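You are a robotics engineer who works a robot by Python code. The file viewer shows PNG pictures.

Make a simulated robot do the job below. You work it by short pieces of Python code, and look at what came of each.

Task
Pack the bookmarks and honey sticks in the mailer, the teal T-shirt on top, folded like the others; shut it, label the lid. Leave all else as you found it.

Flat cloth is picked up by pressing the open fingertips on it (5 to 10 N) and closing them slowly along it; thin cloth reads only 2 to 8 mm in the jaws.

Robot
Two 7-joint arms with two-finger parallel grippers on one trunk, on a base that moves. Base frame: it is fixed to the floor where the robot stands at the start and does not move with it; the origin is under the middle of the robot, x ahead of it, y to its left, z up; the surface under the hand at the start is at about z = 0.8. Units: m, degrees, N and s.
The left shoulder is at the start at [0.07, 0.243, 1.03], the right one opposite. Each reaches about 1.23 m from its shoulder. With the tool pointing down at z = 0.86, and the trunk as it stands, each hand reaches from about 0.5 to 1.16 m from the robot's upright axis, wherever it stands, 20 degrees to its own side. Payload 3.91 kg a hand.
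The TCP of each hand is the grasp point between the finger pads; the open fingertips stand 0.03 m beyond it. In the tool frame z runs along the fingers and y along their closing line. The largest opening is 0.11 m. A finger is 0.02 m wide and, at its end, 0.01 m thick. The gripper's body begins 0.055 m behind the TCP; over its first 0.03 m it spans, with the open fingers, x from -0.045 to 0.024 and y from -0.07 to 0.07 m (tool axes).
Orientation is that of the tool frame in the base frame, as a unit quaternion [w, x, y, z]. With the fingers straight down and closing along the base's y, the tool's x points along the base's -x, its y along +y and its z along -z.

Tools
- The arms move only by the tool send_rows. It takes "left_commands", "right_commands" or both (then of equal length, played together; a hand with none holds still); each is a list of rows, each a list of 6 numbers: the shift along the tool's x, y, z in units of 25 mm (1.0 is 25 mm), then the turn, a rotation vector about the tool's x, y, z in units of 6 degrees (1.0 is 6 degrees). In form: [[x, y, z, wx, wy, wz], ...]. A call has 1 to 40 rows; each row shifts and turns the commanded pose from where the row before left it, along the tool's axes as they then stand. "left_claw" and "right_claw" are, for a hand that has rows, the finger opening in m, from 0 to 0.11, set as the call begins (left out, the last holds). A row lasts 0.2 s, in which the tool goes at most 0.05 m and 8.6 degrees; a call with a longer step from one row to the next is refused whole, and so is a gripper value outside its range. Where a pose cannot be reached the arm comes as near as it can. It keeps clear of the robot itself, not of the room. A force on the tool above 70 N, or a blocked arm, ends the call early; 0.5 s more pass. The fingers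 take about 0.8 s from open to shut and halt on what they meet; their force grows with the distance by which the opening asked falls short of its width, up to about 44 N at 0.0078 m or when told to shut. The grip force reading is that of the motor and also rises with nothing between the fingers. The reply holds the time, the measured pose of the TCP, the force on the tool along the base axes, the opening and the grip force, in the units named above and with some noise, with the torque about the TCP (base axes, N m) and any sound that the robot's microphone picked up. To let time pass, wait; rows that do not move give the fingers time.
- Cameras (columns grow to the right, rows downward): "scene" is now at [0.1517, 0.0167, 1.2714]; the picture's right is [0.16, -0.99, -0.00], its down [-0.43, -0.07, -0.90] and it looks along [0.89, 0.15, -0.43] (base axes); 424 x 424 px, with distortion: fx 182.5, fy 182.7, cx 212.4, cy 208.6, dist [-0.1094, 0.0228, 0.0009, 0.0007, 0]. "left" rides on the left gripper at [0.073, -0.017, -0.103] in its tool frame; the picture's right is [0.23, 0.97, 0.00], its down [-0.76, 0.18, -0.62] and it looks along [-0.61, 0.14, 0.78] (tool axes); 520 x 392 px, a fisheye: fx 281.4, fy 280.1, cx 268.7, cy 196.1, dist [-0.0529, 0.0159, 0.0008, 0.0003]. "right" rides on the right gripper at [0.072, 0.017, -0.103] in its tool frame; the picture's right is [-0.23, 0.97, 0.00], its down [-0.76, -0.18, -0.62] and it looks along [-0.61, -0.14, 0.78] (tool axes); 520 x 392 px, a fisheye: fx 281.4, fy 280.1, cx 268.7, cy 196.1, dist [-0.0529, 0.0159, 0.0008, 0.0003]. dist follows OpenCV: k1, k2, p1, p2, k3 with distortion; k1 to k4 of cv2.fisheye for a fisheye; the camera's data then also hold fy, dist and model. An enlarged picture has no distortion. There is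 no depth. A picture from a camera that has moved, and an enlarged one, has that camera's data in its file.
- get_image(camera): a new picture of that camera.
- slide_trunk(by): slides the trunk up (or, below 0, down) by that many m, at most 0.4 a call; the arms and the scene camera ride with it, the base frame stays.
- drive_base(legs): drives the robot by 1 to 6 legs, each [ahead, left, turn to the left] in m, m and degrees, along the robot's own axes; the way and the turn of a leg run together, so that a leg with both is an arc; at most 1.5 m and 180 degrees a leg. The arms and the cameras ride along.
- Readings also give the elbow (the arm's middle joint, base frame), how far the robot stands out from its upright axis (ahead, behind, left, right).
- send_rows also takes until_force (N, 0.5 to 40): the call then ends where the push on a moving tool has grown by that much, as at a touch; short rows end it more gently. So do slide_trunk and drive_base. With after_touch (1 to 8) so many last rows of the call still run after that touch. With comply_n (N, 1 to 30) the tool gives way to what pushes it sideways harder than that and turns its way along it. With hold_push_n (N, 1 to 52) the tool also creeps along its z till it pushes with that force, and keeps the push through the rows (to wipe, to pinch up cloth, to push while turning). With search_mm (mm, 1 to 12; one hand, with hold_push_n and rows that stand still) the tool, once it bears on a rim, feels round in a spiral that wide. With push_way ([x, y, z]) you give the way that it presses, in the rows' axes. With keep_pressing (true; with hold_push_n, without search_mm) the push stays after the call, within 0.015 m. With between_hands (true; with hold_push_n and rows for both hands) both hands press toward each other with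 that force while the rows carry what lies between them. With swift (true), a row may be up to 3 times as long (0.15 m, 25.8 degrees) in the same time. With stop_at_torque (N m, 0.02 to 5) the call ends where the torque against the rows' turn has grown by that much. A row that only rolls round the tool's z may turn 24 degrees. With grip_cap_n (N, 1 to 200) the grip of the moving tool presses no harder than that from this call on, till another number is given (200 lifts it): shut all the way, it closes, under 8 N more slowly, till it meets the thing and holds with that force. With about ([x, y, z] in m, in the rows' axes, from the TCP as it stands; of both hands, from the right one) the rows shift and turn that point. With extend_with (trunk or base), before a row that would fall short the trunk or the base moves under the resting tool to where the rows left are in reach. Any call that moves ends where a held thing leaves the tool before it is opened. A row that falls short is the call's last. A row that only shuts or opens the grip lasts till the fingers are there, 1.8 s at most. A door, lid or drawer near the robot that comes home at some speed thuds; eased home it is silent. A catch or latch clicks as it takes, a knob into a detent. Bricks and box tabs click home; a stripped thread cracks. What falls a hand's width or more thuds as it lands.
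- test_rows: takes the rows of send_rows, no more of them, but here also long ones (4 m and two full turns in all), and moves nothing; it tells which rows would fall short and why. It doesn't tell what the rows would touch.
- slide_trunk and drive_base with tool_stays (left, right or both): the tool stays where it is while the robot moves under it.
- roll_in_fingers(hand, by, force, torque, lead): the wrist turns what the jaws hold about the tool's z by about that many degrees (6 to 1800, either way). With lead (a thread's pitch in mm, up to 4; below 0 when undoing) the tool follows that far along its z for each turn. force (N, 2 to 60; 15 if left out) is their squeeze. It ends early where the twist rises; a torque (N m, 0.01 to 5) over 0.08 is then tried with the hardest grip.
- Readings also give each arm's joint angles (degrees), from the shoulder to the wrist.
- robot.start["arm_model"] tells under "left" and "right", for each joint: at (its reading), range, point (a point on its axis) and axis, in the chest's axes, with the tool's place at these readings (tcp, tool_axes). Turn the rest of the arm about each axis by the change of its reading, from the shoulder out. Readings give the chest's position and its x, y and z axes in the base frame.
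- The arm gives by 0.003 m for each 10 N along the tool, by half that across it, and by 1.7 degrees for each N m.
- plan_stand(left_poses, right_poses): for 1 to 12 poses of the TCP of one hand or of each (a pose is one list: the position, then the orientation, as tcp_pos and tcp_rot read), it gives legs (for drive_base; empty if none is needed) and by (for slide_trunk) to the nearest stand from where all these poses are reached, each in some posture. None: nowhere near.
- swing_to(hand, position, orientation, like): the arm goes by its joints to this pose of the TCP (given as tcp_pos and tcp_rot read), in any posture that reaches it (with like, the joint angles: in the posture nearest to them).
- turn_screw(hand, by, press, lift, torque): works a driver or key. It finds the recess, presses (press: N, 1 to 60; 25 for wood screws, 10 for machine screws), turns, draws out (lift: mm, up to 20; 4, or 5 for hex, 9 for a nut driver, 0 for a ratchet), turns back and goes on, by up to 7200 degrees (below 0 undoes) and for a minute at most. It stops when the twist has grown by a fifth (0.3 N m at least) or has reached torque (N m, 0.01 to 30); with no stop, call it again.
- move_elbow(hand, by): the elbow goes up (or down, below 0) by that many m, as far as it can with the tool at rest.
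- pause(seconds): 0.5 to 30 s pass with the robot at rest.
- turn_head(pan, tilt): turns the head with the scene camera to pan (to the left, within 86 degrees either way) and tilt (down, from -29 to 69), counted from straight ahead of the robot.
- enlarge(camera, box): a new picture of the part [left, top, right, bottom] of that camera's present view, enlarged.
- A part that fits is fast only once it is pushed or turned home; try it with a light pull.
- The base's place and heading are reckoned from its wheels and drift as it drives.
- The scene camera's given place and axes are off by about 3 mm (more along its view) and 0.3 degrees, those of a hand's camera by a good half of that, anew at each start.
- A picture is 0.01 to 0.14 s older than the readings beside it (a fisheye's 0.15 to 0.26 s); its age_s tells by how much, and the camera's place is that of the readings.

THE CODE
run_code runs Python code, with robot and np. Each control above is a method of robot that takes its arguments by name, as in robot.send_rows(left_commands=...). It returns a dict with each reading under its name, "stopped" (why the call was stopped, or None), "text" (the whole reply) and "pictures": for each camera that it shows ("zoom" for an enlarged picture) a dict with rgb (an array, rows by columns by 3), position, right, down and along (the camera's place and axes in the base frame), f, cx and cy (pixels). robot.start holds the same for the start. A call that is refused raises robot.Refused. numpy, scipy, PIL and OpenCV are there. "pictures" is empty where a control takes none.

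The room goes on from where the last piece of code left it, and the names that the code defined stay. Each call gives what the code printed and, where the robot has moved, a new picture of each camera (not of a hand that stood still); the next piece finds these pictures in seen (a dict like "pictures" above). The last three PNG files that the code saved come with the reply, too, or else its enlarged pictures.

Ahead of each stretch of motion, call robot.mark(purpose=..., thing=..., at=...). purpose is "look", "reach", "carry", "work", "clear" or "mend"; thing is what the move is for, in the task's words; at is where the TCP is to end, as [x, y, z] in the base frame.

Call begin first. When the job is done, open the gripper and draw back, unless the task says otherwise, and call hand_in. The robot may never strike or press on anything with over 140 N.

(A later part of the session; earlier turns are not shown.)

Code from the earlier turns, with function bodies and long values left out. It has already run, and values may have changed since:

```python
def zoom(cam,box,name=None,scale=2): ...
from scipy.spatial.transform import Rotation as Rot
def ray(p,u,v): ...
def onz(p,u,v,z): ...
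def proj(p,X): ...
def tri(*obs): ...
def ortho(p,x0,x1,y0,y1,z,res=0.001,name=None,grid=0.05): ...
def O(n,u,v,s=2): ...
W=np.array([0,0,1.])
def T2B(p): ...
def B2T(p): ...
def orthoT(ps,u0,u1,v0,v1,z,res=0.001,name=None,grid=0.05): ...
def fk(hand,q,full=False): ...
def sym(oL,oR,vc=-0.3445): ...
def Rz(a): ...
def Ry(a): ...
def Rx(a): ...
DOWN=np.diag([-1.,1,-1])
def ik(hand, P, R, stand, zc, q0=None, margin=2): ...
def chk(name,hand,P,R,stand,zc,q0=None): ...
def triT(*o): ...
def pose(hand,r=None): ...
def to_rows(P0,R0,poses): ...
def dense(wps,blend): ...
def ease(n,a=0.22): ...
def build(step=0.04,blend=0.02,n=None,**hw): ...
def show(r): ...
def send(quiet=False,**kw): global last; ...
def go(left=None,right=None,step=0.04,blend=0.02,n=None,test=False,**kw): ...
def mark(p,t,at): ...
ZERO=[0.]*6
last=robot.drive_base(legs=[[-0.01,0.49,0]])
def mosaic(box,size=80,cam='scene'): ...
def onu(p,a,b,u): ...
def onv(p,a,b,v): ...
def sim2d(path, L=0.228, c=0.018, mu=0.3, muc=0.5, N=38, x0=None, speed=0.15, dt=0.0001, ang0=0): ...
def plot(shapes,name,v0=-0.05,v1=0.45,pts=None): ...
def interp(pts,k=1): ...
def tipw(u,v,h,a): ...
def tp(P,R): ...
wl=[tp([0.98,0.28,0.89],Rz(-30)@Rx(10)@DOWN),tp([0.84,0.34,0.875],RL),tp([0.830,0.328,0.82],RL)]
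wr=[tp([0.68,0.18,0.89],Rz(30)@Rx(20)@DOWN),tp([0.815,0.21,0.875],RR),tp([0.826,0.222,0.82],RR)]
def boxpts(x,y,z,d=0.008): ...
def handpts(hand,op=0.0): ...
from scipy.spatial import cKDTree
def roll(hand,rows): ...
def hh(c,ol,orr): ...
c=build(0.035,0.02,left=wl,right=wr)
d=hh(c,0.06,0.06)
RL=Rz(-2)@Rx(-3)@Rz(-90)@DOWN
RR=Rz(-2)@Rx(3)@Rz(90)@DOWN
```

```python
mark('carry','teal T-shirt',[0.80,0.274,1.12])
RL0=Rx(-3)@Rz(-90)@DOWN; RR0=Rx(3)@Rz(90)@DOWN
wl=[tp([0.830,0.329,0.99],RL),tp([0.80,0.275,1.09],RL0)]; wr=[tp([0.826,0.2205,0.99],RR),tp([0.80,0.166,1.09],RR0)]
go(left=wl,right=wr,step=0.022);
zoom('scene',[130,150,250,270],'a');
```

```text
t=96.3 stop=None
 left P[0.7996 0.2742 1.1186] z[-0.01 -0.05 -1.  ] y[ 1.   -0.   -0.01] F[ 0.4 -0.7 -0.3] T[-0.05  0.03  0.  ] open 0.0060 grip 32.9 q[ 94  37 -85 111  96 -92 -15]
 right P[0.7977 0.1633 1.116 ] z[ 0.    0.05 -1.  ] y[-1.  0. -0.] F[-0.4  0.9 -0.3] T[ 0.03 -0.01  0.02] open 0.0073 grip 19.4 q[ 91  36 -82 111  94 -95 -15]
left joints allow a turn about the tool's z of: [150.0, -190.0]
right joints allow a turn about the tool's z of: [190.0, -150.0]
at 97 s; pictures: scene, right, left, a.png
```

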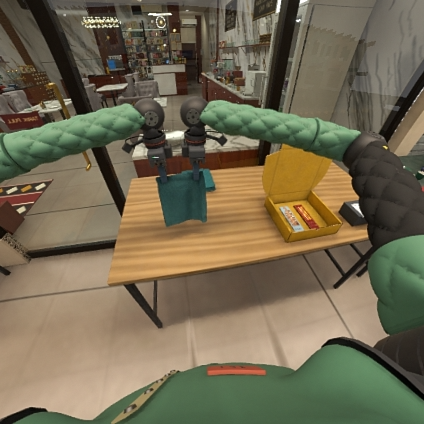

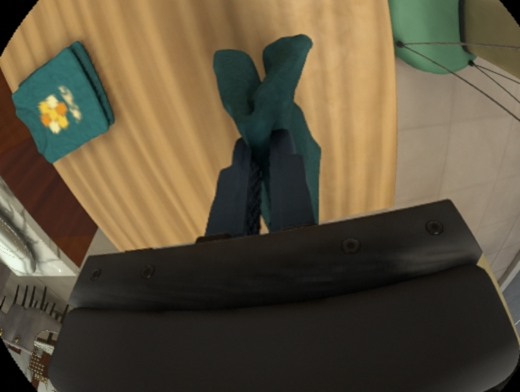

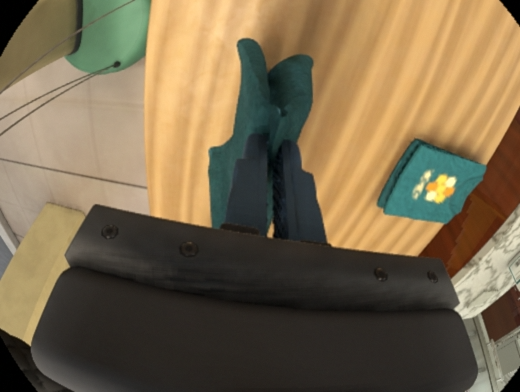

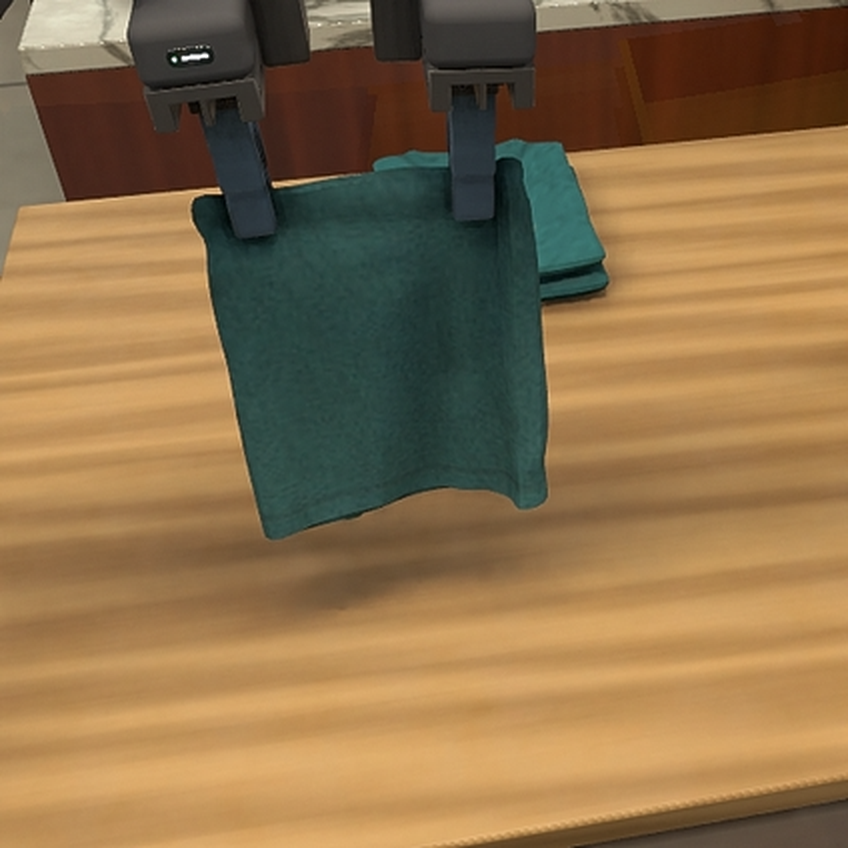

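```python
print(triT(O('a',272,536),(seen['left'],245,40)), triT(O('a',533,506),(seen['right'],303,36)))
def frame(z,x):
    z=np.array(z,float);z/=np.linalg.norm(z);x=np.array(x,float);x-=z*(x@z);x/=np.linalg.norm(x);return np.stack([x,np.cross(z,x),z],1)
VC=-0.337;UH=0.910;ZH=0.87
def lidR(th): return Ry(th-90)  # rotates the upright lid to angle th from shut
def flap_pose(side,th,phi,s=0.20,w=0.036,beta=20,camout=True):
    # side +1 left, -1 right; phi bend of the flap; fingertip centre at (s,w)
    Rf=lidR(th)@Rz(side*phi); ew=Rf@[0,side,0]; es=Rf@[0,0,1.]
    root=np.array([UH,VC+side*0.1235,ZH])
    R=frame(-es*np.cos(np.radians(beta))-ew*np.sin(np.radians(beta)),ew if camout else -ew)
    return tp(root+es*s+ew*w,R)
ql=last['left_joint angles'];qr=last['right_joint angles']
for su in (0.09,0.0):
  print('-----',su); s3=(su,VC,0)
  chk('lay0','left',*tp([0.89,VC+0.054,1.0],Ry(-40)@RL0),s3,1.24,ql)
  chk('lay1','left',*tp([0.71,VC+0.054,0.835],Ry(-20)@RL0),s3,1.24,ql)
  q=ql
  for th,phi in[(90,0),(90,60),(90,100),(60,100),(30,95)]:
    q=chk('flap %d %d'%(th,phi),'left',*flap_pose(1,th,phi),s3,1.24,q)
  for xs in(1,-1):
    q=chk('label %d'%xs,'right',[0.63,-0.65,0.873],frame([1,0,0],[0,xs,0]),s3,1.24,qr)
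    q=chk('label on lid %d'%xs,'right',[0.70,VC,0.885],frame([1,0,-0.2],[0,xs,0]),s3,1.24,q)
```

```text
(array([0.7629, 0.2996, 0.8942]), [0.0008, 0.0008]) (array([0.7528, 0.1421, 0.9003]), [0.0033, 0.0033])
----- 0.09
lay0 left q [ 85.  38. -94. 116.  45. -76.  -7.] err 0.000 0.0 elbow [0.61 0.21 1.21]
lay1 left q [ 74.  40. -98. 125.  50. -79.   1.] err 0.000 0.0 elbow [0.58 0.22 1.12]
flap 90 0 left q [ 85.  45. -80.  96. 100. -81. -39.] err 0.000 0.0 elbow [0.57 0.26 1.22]
flap 90 60 left q [ 84.  46. -79. 110.  78. -81.  34.] err 0.000 0.0 elbow [0.56 0.27 1.21]
flap 90 100 left q [ 85.  40. -81. 110.  69. -94.  78.] err 0.000 0.0 elbow [0.6  0.22 1.21]
flap 60 100 left q [ 77.  46. -87. 134.  30. -93.  97.] err 0.000 0.0 elbow [0.56 0.26 1.16]
flap 30 95 left q [  67.   46. -106.  137.  -24.  -96.  105.] err 0.000 0.0 elbow [0.53 0.27 1.08]
label 1 right q [ 31.  71. -83. 135. 124.  73.  20.] err 0.000 0.0 elbow [ 0.27 -1.08  1.06]
label on lid 1 right q [ 40.  32. -82. 127. 146.  90.  -8.] err 0.000 0.0 elbow [ 0.48 -0.83  0.88]
label -1 right q [  63.   69. -120.  135.  -54.  -82.   27.] err 0.000 0.0 elbow [ 0.35 -1.07  1.12]
label on lid -1 right q [  62.   31. -105.  127.  -24. -100.   10.] err 0.000 0.0 elbow [ 0.58 -0.83  1.01]
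----- 0.0
lay0 left q [ 87.  34. -94. 103.  48. -70. -13.] err 0.000 0.0 elbow [0.54 0.18 1.21]
lay1 left q [ 77.  37. -98. 115.  54. -74.  -7.] err 0.000 0.0 elbow [0.51 0.2  1.14]
flap 90 0 left q [ 86.  38. -80.  81. 100. -83. -47.] err 0.000 0.0 elbow [0.52 0.21 1.22]
flap 90 60 left q [ 85.  41. -79.  97.  79. -80.  26.] err 0.000 0.0 elbow [0.5  0.23 1.21]
flap 90 100 left q [ 85.  35. -81.  97.  69. -91.  70.] err 0.000 0.0 elbow [0.53 0.19 1.22]
flap 60 100 left q [ 77.  43. -85. 123.  31. -86.  91.] err 0.000 0.0 elbow [0.48 0.25 1.16]
flap 30 95 left q [ 66.  45. -99. 128. -20. -87. 103.] err 0.000 0.0 elbow [0.44 0.26 1.07]
label 1 right q [ 30.  67. -74. 128. 130.  65.  18.] err 0.000 0.0 elbow [ 0.21 -1.06  1.03]
label on lid 1 right q [ 42.  30. -76. 118. 151.  82.  -9.] err 0.000 0.0 elbow [ 0.4  -0.82  0.89]
label -1 right q [  66.   66. -115.  128.  -47.  -76.   28.] err 0.000 0.0 elbow [ 0.3  -1.06  1.12]
label on lid -1 right q [  66.   30. -104.  118.  -19.  -91.   12.] err 0.000 0.0 elbow [ 0.51 -0.82  1.04]
at 97 s; pictures: none, as the robot has not moved
```

```python
mark('carry','teal T-shirt',[0.74,-0.283,1.12])
last=robot.drive_base(legs=[[-0.06,-0.557,0]]); show(last); print(last['robot x, y, heading'],B2T([*last['robot x, y, heading'][:2],0]))
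zoom('scene',[130,130,250,260],'a');
```

```text
t=100.2 stop=None
 left P[ 0.7388 -0.2874  1.1177] z[-0.   -0.05 -1.  ] y[ 1.   -0.01  0.  ] F[-0.2 -1.4 -0.7] T[-0.02  0.06  0.  ] open 0.0060 grip 33.2 q[ 94  37 -85 111  96 -92 -15]
 right P[ 0.7362 -0.4003  1.1162] z[ 0.01  0.05 -1.  ] y[-1.    0.01 -0.01] F[-0.4  0.8  0.3] T[-0.   -0.01  0.01] open 0.0073 grip 19.6 q[ 91  36 -82 111  94 -95 -15]
[0.1244, -0.3124, 15.8] [ 0.0317 -0.3348  0.    ]
at 101 s; pictures: scene, right, left, a.png
```

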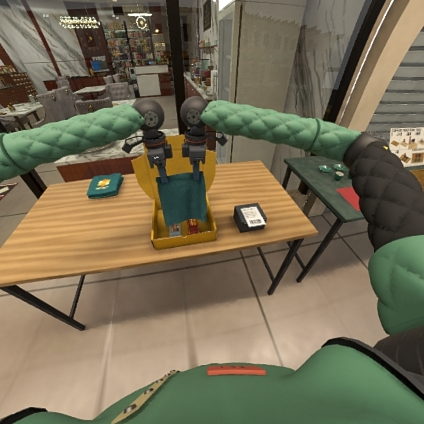

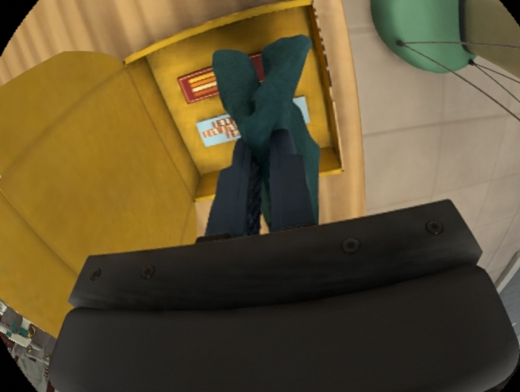

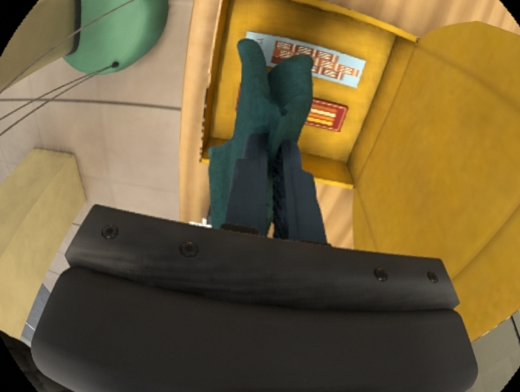

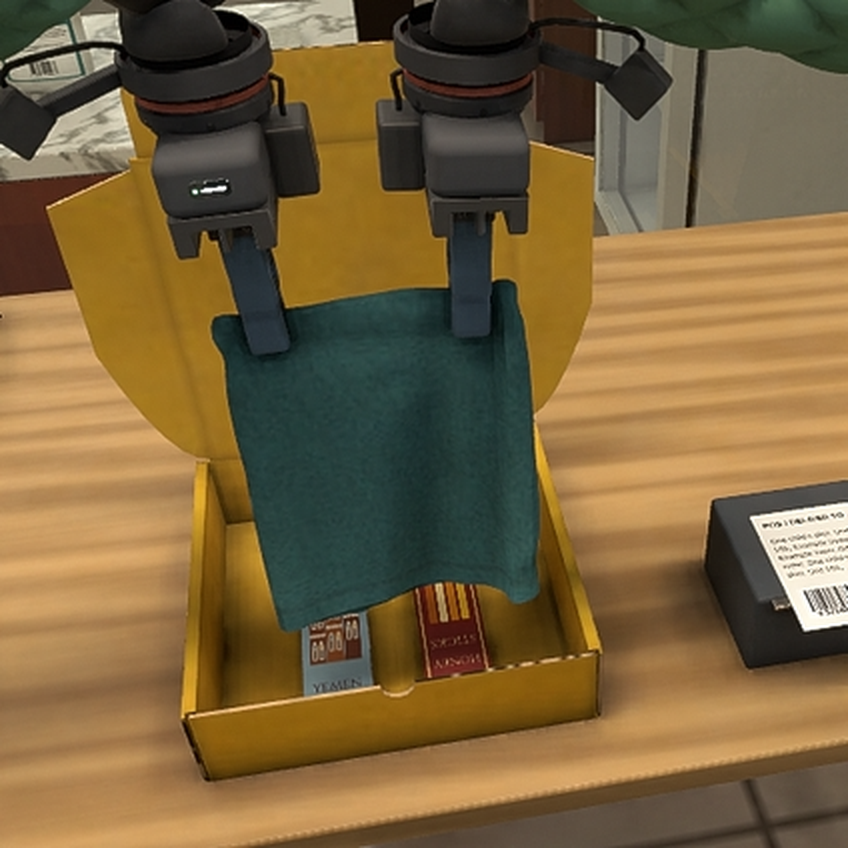

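```python
print('scene',[B2T(onz(*O('a',*p),0.87)) for p in [(182,717),(603,651),(196,459)]],[B2T(onz(*O('a',*p),0.80)) for p in [(206,780),(601,715)]])
zoom('right',[110,0,360,220],'b'); zoom('left',[180,0,430,200],'c');
```

```text
scene [array([ 0.6603, -0.1963,  0.87  ]), array([ 0.6656, -0.4658,  0.87  ]), array([ 0.9175, -0.1907,  0.87  ])] [array([ 0.6619, -0.1961,  0.8   ]), array([ 0.667 , -0.4659,  0.8   ])]
at 101 s; pictures: b.png, c.png
```

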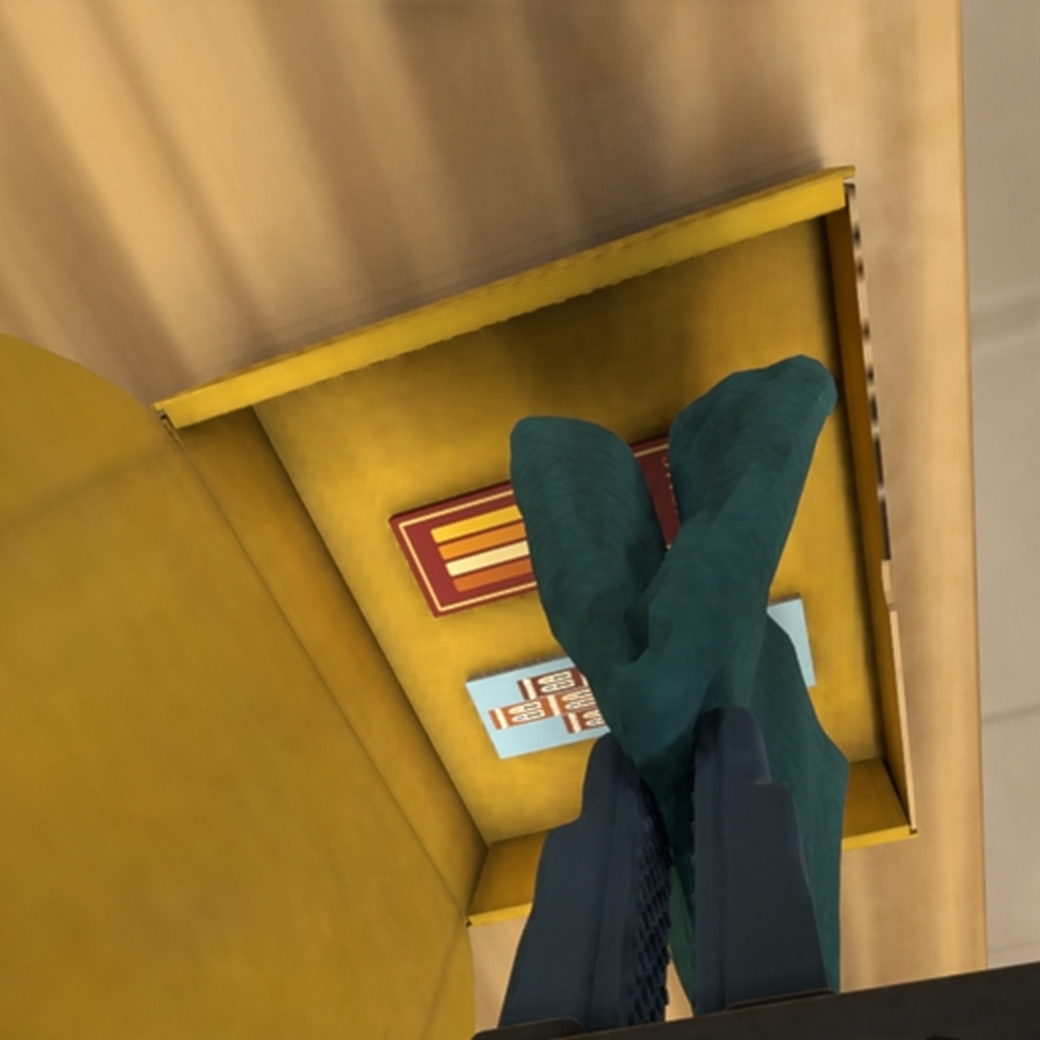

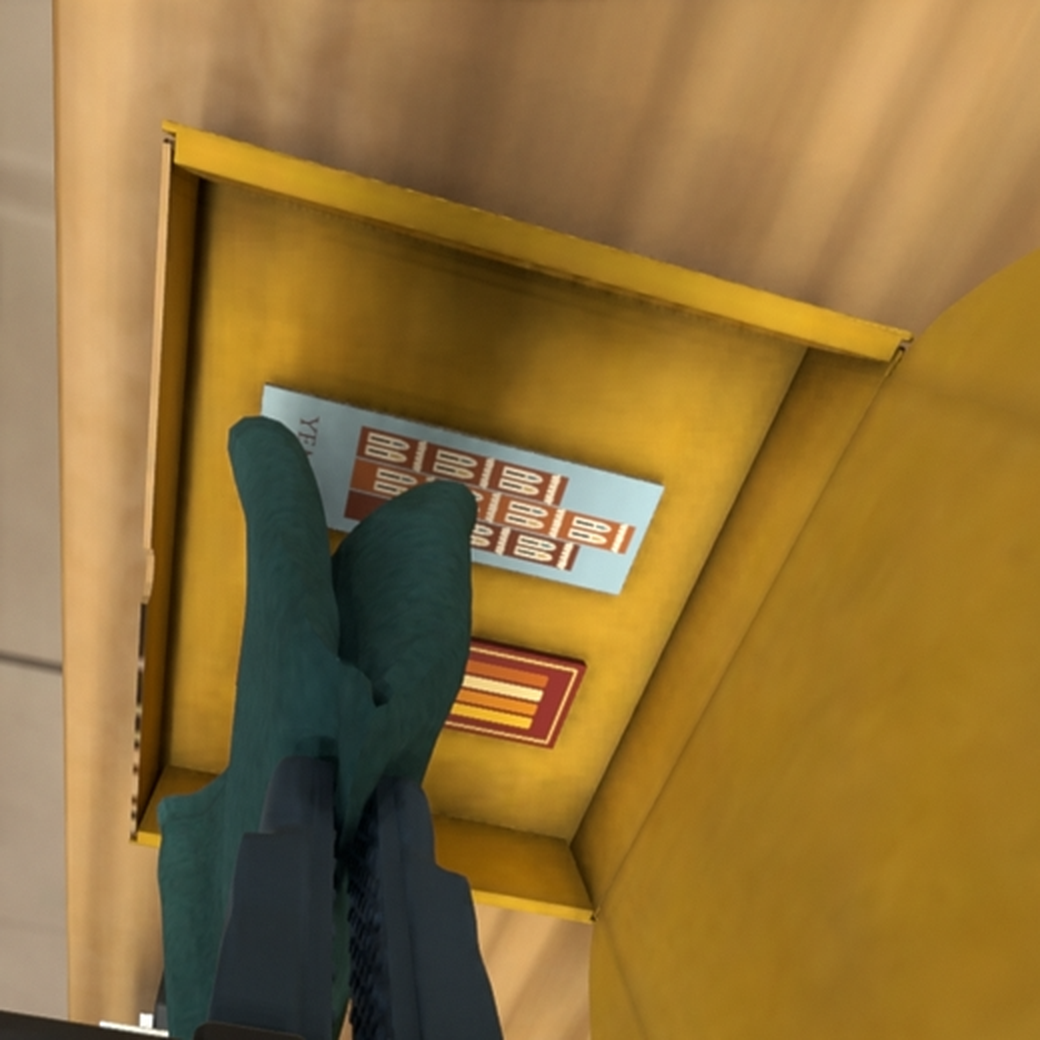

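```python
FL=tri(O('b',917,836),O('c',163,124),O('a',182,717)); FR=tri(O('b',854,167),O('c',130,843),O('a',603,651))
BL=tri(O('b',466,925),O('c',912,336),O('a',196,459)); BR=tri(O('b',153,405),O('c',596,922))
for X in(FL,FR,BL,BR): print(B2T(X[0]),X[1])
FL,FR,BL,BR=[X[0] for X in(FL,FR,BL,BR)]
du=(BL+BR-FL-FR)/2; dv=(FL+BL-FR-BR)/2
ang=(np.arctan2(du[1],du[0])+np.arctan2(dv[1],dv[0])-np.pi/2)/2; print(np.degrees(ang),np.linalg.norm(du),np.linalg.norm(dv))
TH=ang;U=np.array([np.cos(TH),np.sin(TH),0]);V=np.array([-np.sin(TH),np.cos(TH),0]);RT=np.stack([U,V,W],1)
for X in(FL,FR,BL,BR): print(B2T(X))
show(last)
print('shirt corners',triT(O('c',245,420),O('a',285,628)),triT(O('b',815,362),O('a',527,600)))
```

```text
[ 0.6615 -0.1973  0.8687] [0.0005, 0.0014, 0.0014]
[ 0.6661 -0.4668  0.8689] [0.0016, 0.0008, 0.001]
[ 0.9188 -0.1929  0.8672] [0.0017, 0.0015, 0.003]
[ 0.9237 -0.464   0.865 ] [0.0006, 0.0006]
17.210421407228218 0.2574934117203515 0.27032764105186013
[ 0.6583 -0.2078  0.8687]
[ 0.6586 -0.4774  0.8689]
[ 0.9156 -0.2075  0.8672]
[ 0.9163 -0.4786  0.865 ]
t=100.2 stop=None
 left P[ 0.7342 -0.2991  1.1177] z[-0.   -0.05 -1.  ] y[ 1.   -0.02  0.  ] F[-0.2 -1.4 -0.7] T[-0.02  0.06  0.  ] open 0.0060 grip 33.2 q[ 94  37 -85 111  96 -92 -15]
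 right P[ 0.7298 -0.412   1.1162] z[ 0.01  0.05 -1.  ] y[-1.    0.03 -0.01] F[-0.4  0.8  0.3] T[-0.   -0.01  0.01] open 0.0073 grip 19.6 q[ 91  36 -82 111  94 -95 -15]
shirt corners (array([ 0.6952, -0.2751,  0.8963]), [0.0002, 0.0002]) (array([ 0.6814, -0.4333,  0.903 ]), [0.003, 0.003])
at 101 s; pictures: none, as the robot has not moved
```

```python
VC=-0.3428;UH=0.9145;ZH=0.868
def lay(u,z,t): return tp([u,VC+0.0555,z],Ry(-t)@RL0),tp([u,VC-0.0555,z],Ry(-t)@RR0)
print(lay(0.888,1.0,40)[0][1][:,2])
P_=[lay(0.86,1.08,30),lay(0.888,1.05,40),lay(0.888,0.998,40)]
c=build(0.022,0.012,left=[p[0] for p in P_],right=[p[1] for p in P_]); print(hh(c,0.007,0.007)); print(robot.test_rows(**c)['text'])
mark('carry','teal T-shirt',lay(0.703,0.832,12)[0][0])
send(**c);
zoom('scene',[135,150,245,260],'a');zoom('right',[130,0,380,220],'b'); zoom('left',[150,0,400,220],'c');
```

```text
[ 0.6419 -0.0523 -0.765 ]
[0.024 0.024 0.024 0.024 0.024 0.024 0.024 0.024 0.025 0.025 0.025 0.025 0.025 0.025 0.025 0.025]
every row is in reach
t=104.8 stop=None
 left P[ 0.8686 -0.2856  1.0198] z[ 0.64 -0.06 -0.76] y[ 0.77 -0.    0.64] F[ 0.3 -2.4 -0.3] T[-0.01  0.07 -0.08] open 0.0056 grip 32.5 q[ 88  38 -94 110  47 -73 -10]
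 right P[ 0.8688 -0.4014  1.0221] z[ 0.64  0.05 -0.77] y[-0.77 -0.   -0.64] F[-0.2  2.4 -0.9] T[0.05 0.07 0.06] open 0.0072 grip 19.1 q[ 85  35 -90 109  47 -75 -13]
left joints allow a turn about the tool's z of: [190.0, -250.0]
right joints allow a turn about the tool's z of: [250.0, -190.0]
at 106 s; pictures: scene, right, left, a.png, b.png, c.png
```

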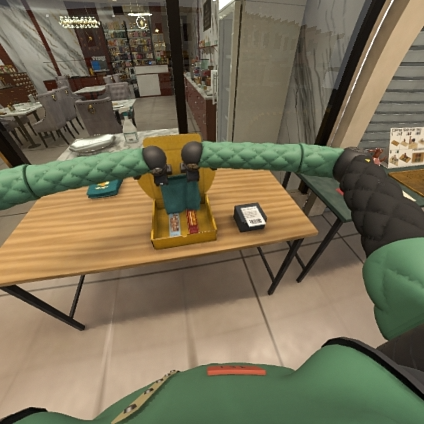

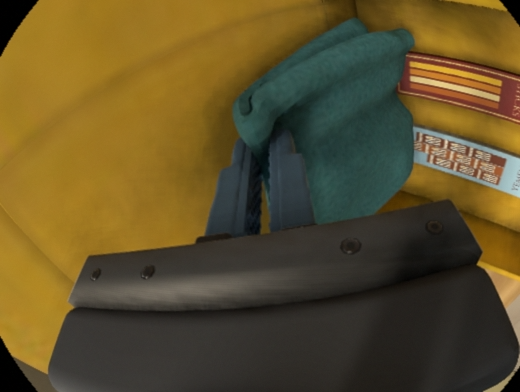

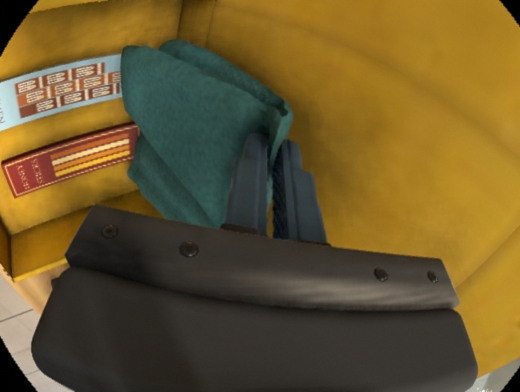

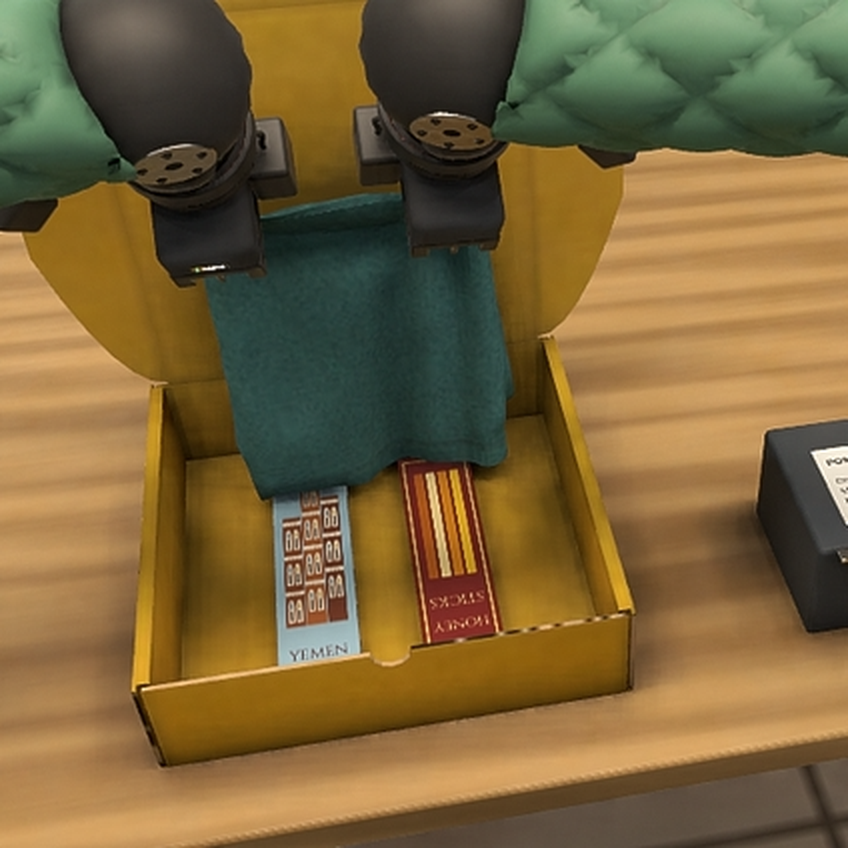

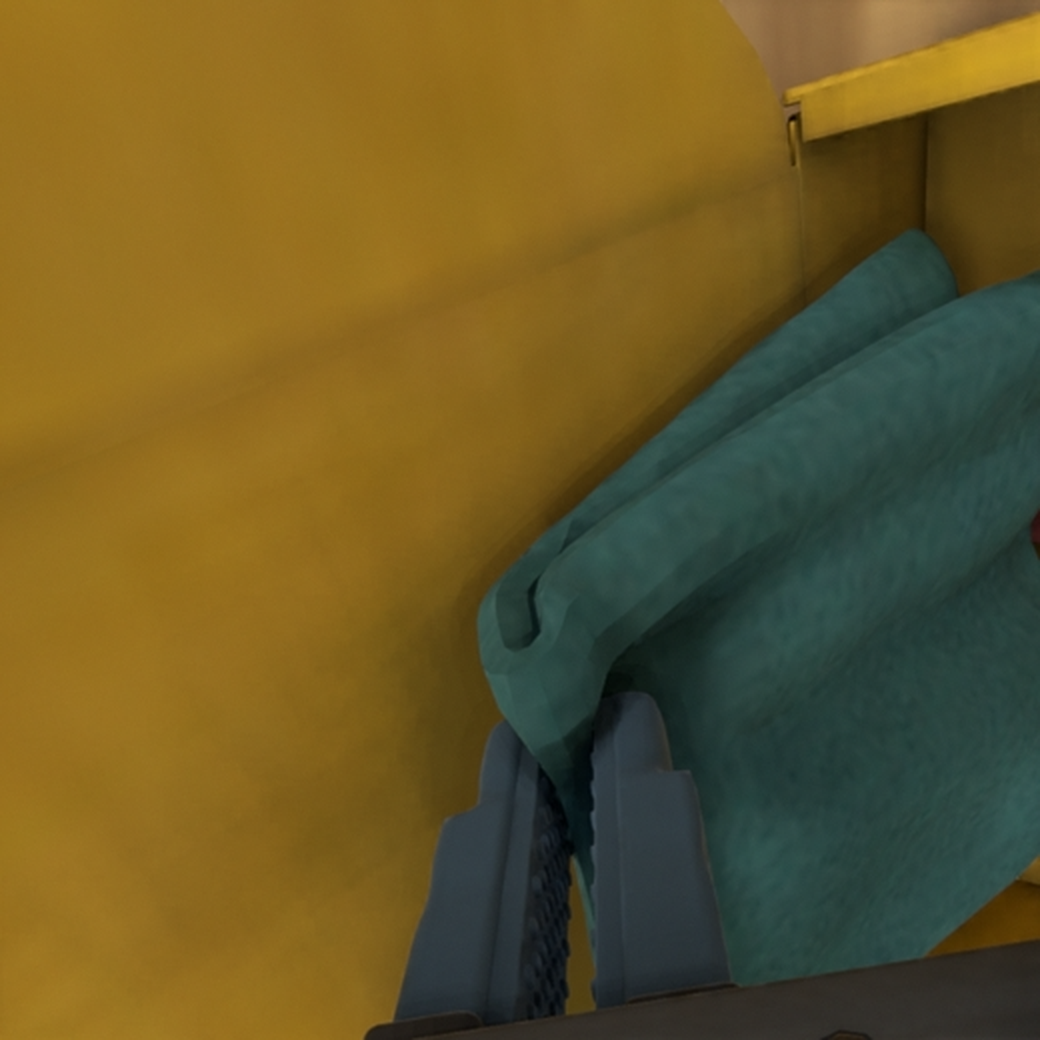

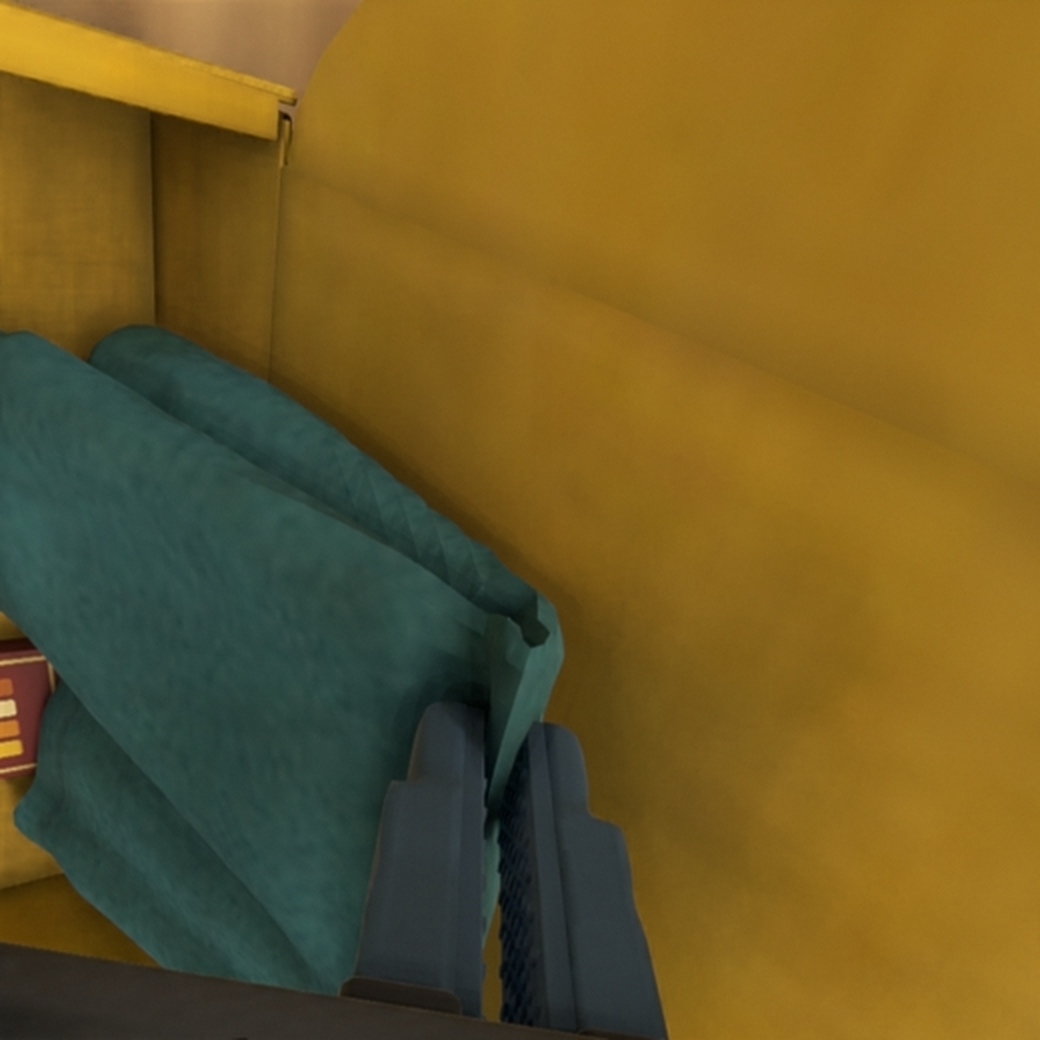

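```python
print(triT(O('a',264,497),(seen['left'],124,50)),triT(O('a',495,465),(seen['right'],412,38)))
print('centre',B2T(onz(*O('a',400,460),0.815)),B2T(onz(*O('a',335,486),0.812)))
```

```text
(array([ 0.8526, -0.2699,  0.8127]), [0.0017, 0.0017]) (array([ 0.8547, -0.4241,  0.8096]), [0.0014, 0.0014])
centre [ 0.8673 -0.3599  0.815 ] [ 0.8535 -0.3151  0.812 ]
at 106 s; pictures: none, as the robot has not moved
```

```python
def lay(u,z,t): return tp([u,VC+0.0545,z],Ry(-t)@RL0),tp([u,VC-0.0545,z],Ry(-t)@RR0)
P_=[lay(0.86,0.990,40),lay(0.81,0.980,40),lay(0.765,0.955,40),lay(0.73,0.915,40)]
c=build(0.018,0.012,left=[p[0] for p in P_],right=[p[1] for p in P_]); print(hh(c,0.007,0.007).min()); print(robot.test_rows(**c)['text'])
send(**c);
zoom('scene',[135,150,245,260],'a');zoom('right',[130,0,380,220],'b'); zoom('left',[150,0,400,220],'c');
```

```text
0.023
every row is in reach
t=109.3 stop=None
 left P[ 0.711  -0.2877  0.9385] z[ 0.64 -0.05 -0.76] y[ 0.77 -0.    0.64] F[ 0.6 -0.2 -0.1] T[-0.    0.09 -0.01] open 0.0056 grip 32.3 q[ 80  41 -99 128  34 -81   5]
 right P[ 0.7115 -0.3981  0.9366] z[ 0.64  0.04 -0.76] y[-0.77  0.   -0.64] F[ 0.1  0.3 -0.2] T[0.03 0.03 0.02] open 0.0071 grip 19.0 q[ 77  38 -95 126  33 -82   1]
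left joints allow a turn about the tool's z of: [210.0, -250.0]
right joints allow a turn about the tool's z of: [250.0, -210.0]
at 109 s; pictures: scene, right, left, a.png, b.png, c.png
```

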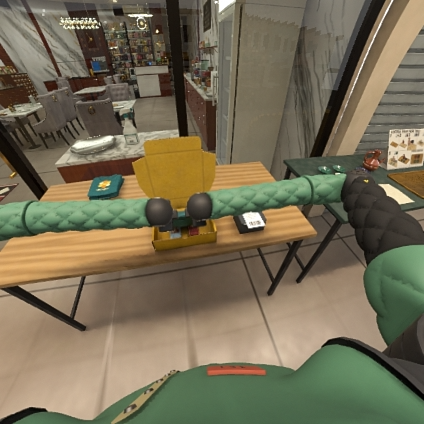

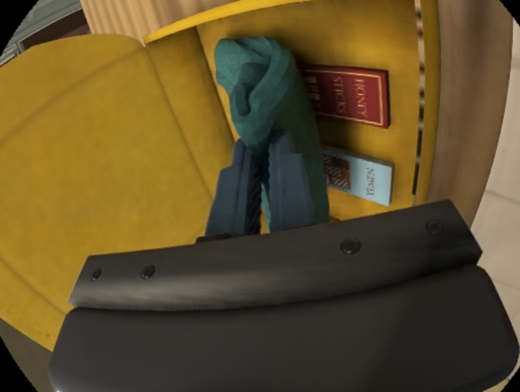

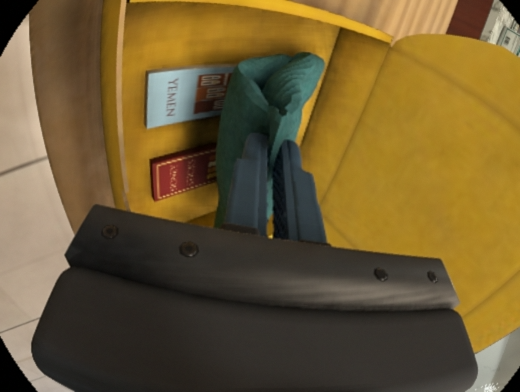

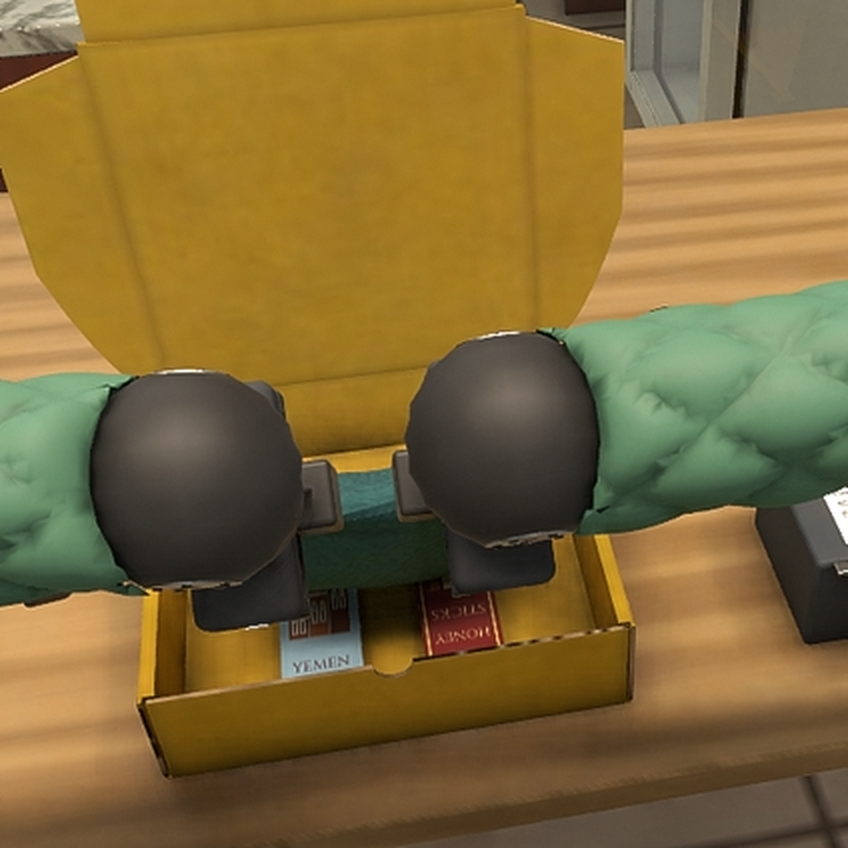

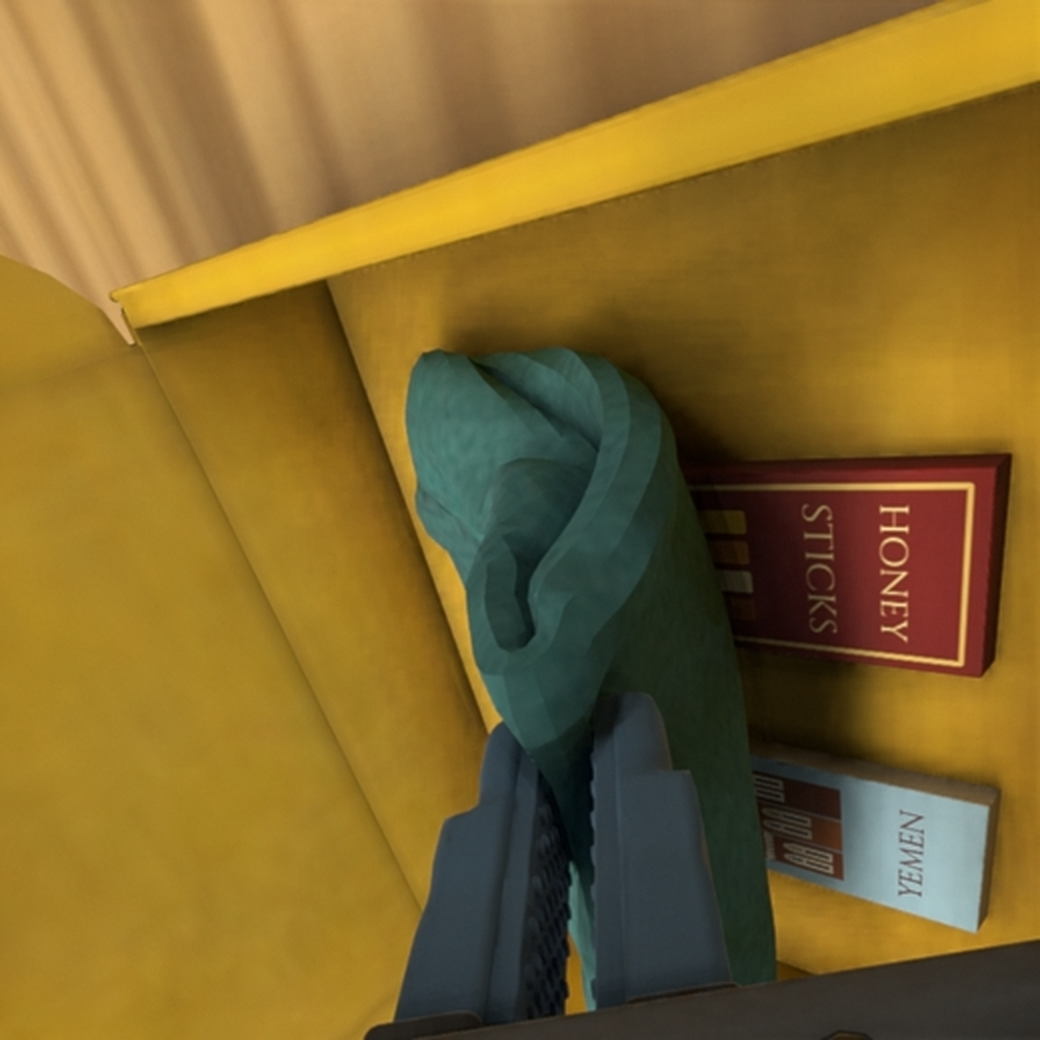

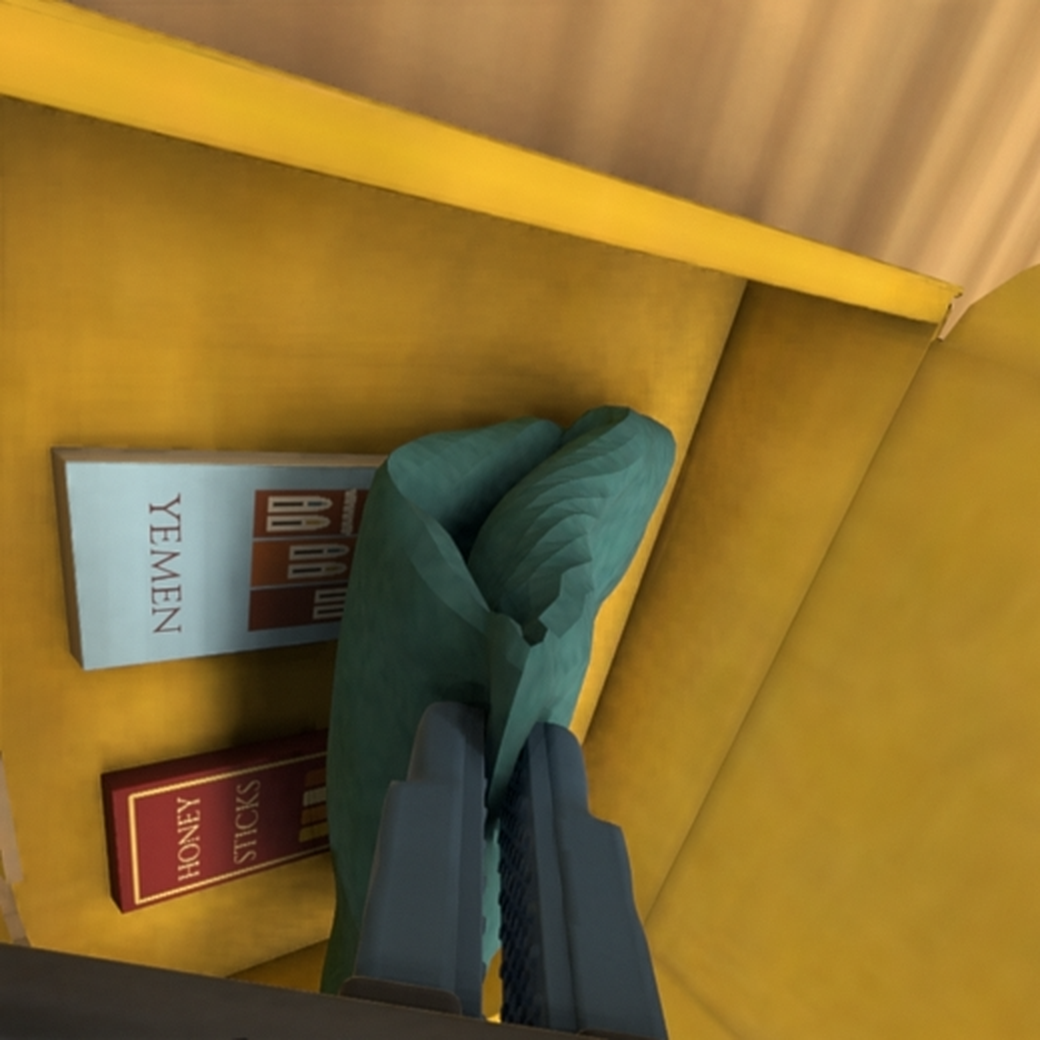

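```python
P_=[lay(0.700,0.89,32),lay(0.690,0.862,18),lay(0.698,0.834,10)]
c=build(0.018,0.008,left=[p[0] for p in P_],right=[p[1] for p in P_]); print(hh(c,0.007,0.007).min()); print(robot.test_rows(**c)['text'])
hp=handpts('left',0.007)
for P,R in roll('left',c['left_commands']):
    X=hp@R.T+P; m=X[:,2]<0.872; print(round(X[m,0].min(),3) if m.any() else None,end=' ')
send(**c);
zoom('scene',[135,160,245,270],'a');zoom('right',[60,0,380,220],'b'); zoom('left',[150,0,470,220],'c');
```

```text
0.02
every row is in reach
None None None None None 0.683 0.679 0.674 0.673 0.667 0.669 0.67 t=112.1 stop=None
 left P[ 0.6925 -0.287   0.8645] z[ 0.17 -0.05 -0.98] y[0.99 0.   0.17] F[-0.8 -1.  -0.2] T[-0.02 -0.07  0.  ] open 0.0057 grip 32.3 q[ 78  39 -97 118  64 -77  -7]
 right P[ 0.6933 -0.398   0.8636] z[ 0.18  0.06 -0.98] y[-0.98 -0.   -0.18] F[-0.7  0.7  0.6] T[-0.01 -0.12  0.01] open 0.0071 grip 18.5 q[ 75  37 -93 117  63 -79 -10]
left joints allow a turn about the tool's z of: [170.0, -210.0]
right joints allow a turn about the tool's z of: [210.0, -170.0]
at 112 s; pictures: scene, right, left, a.png, b.png, c.png
```

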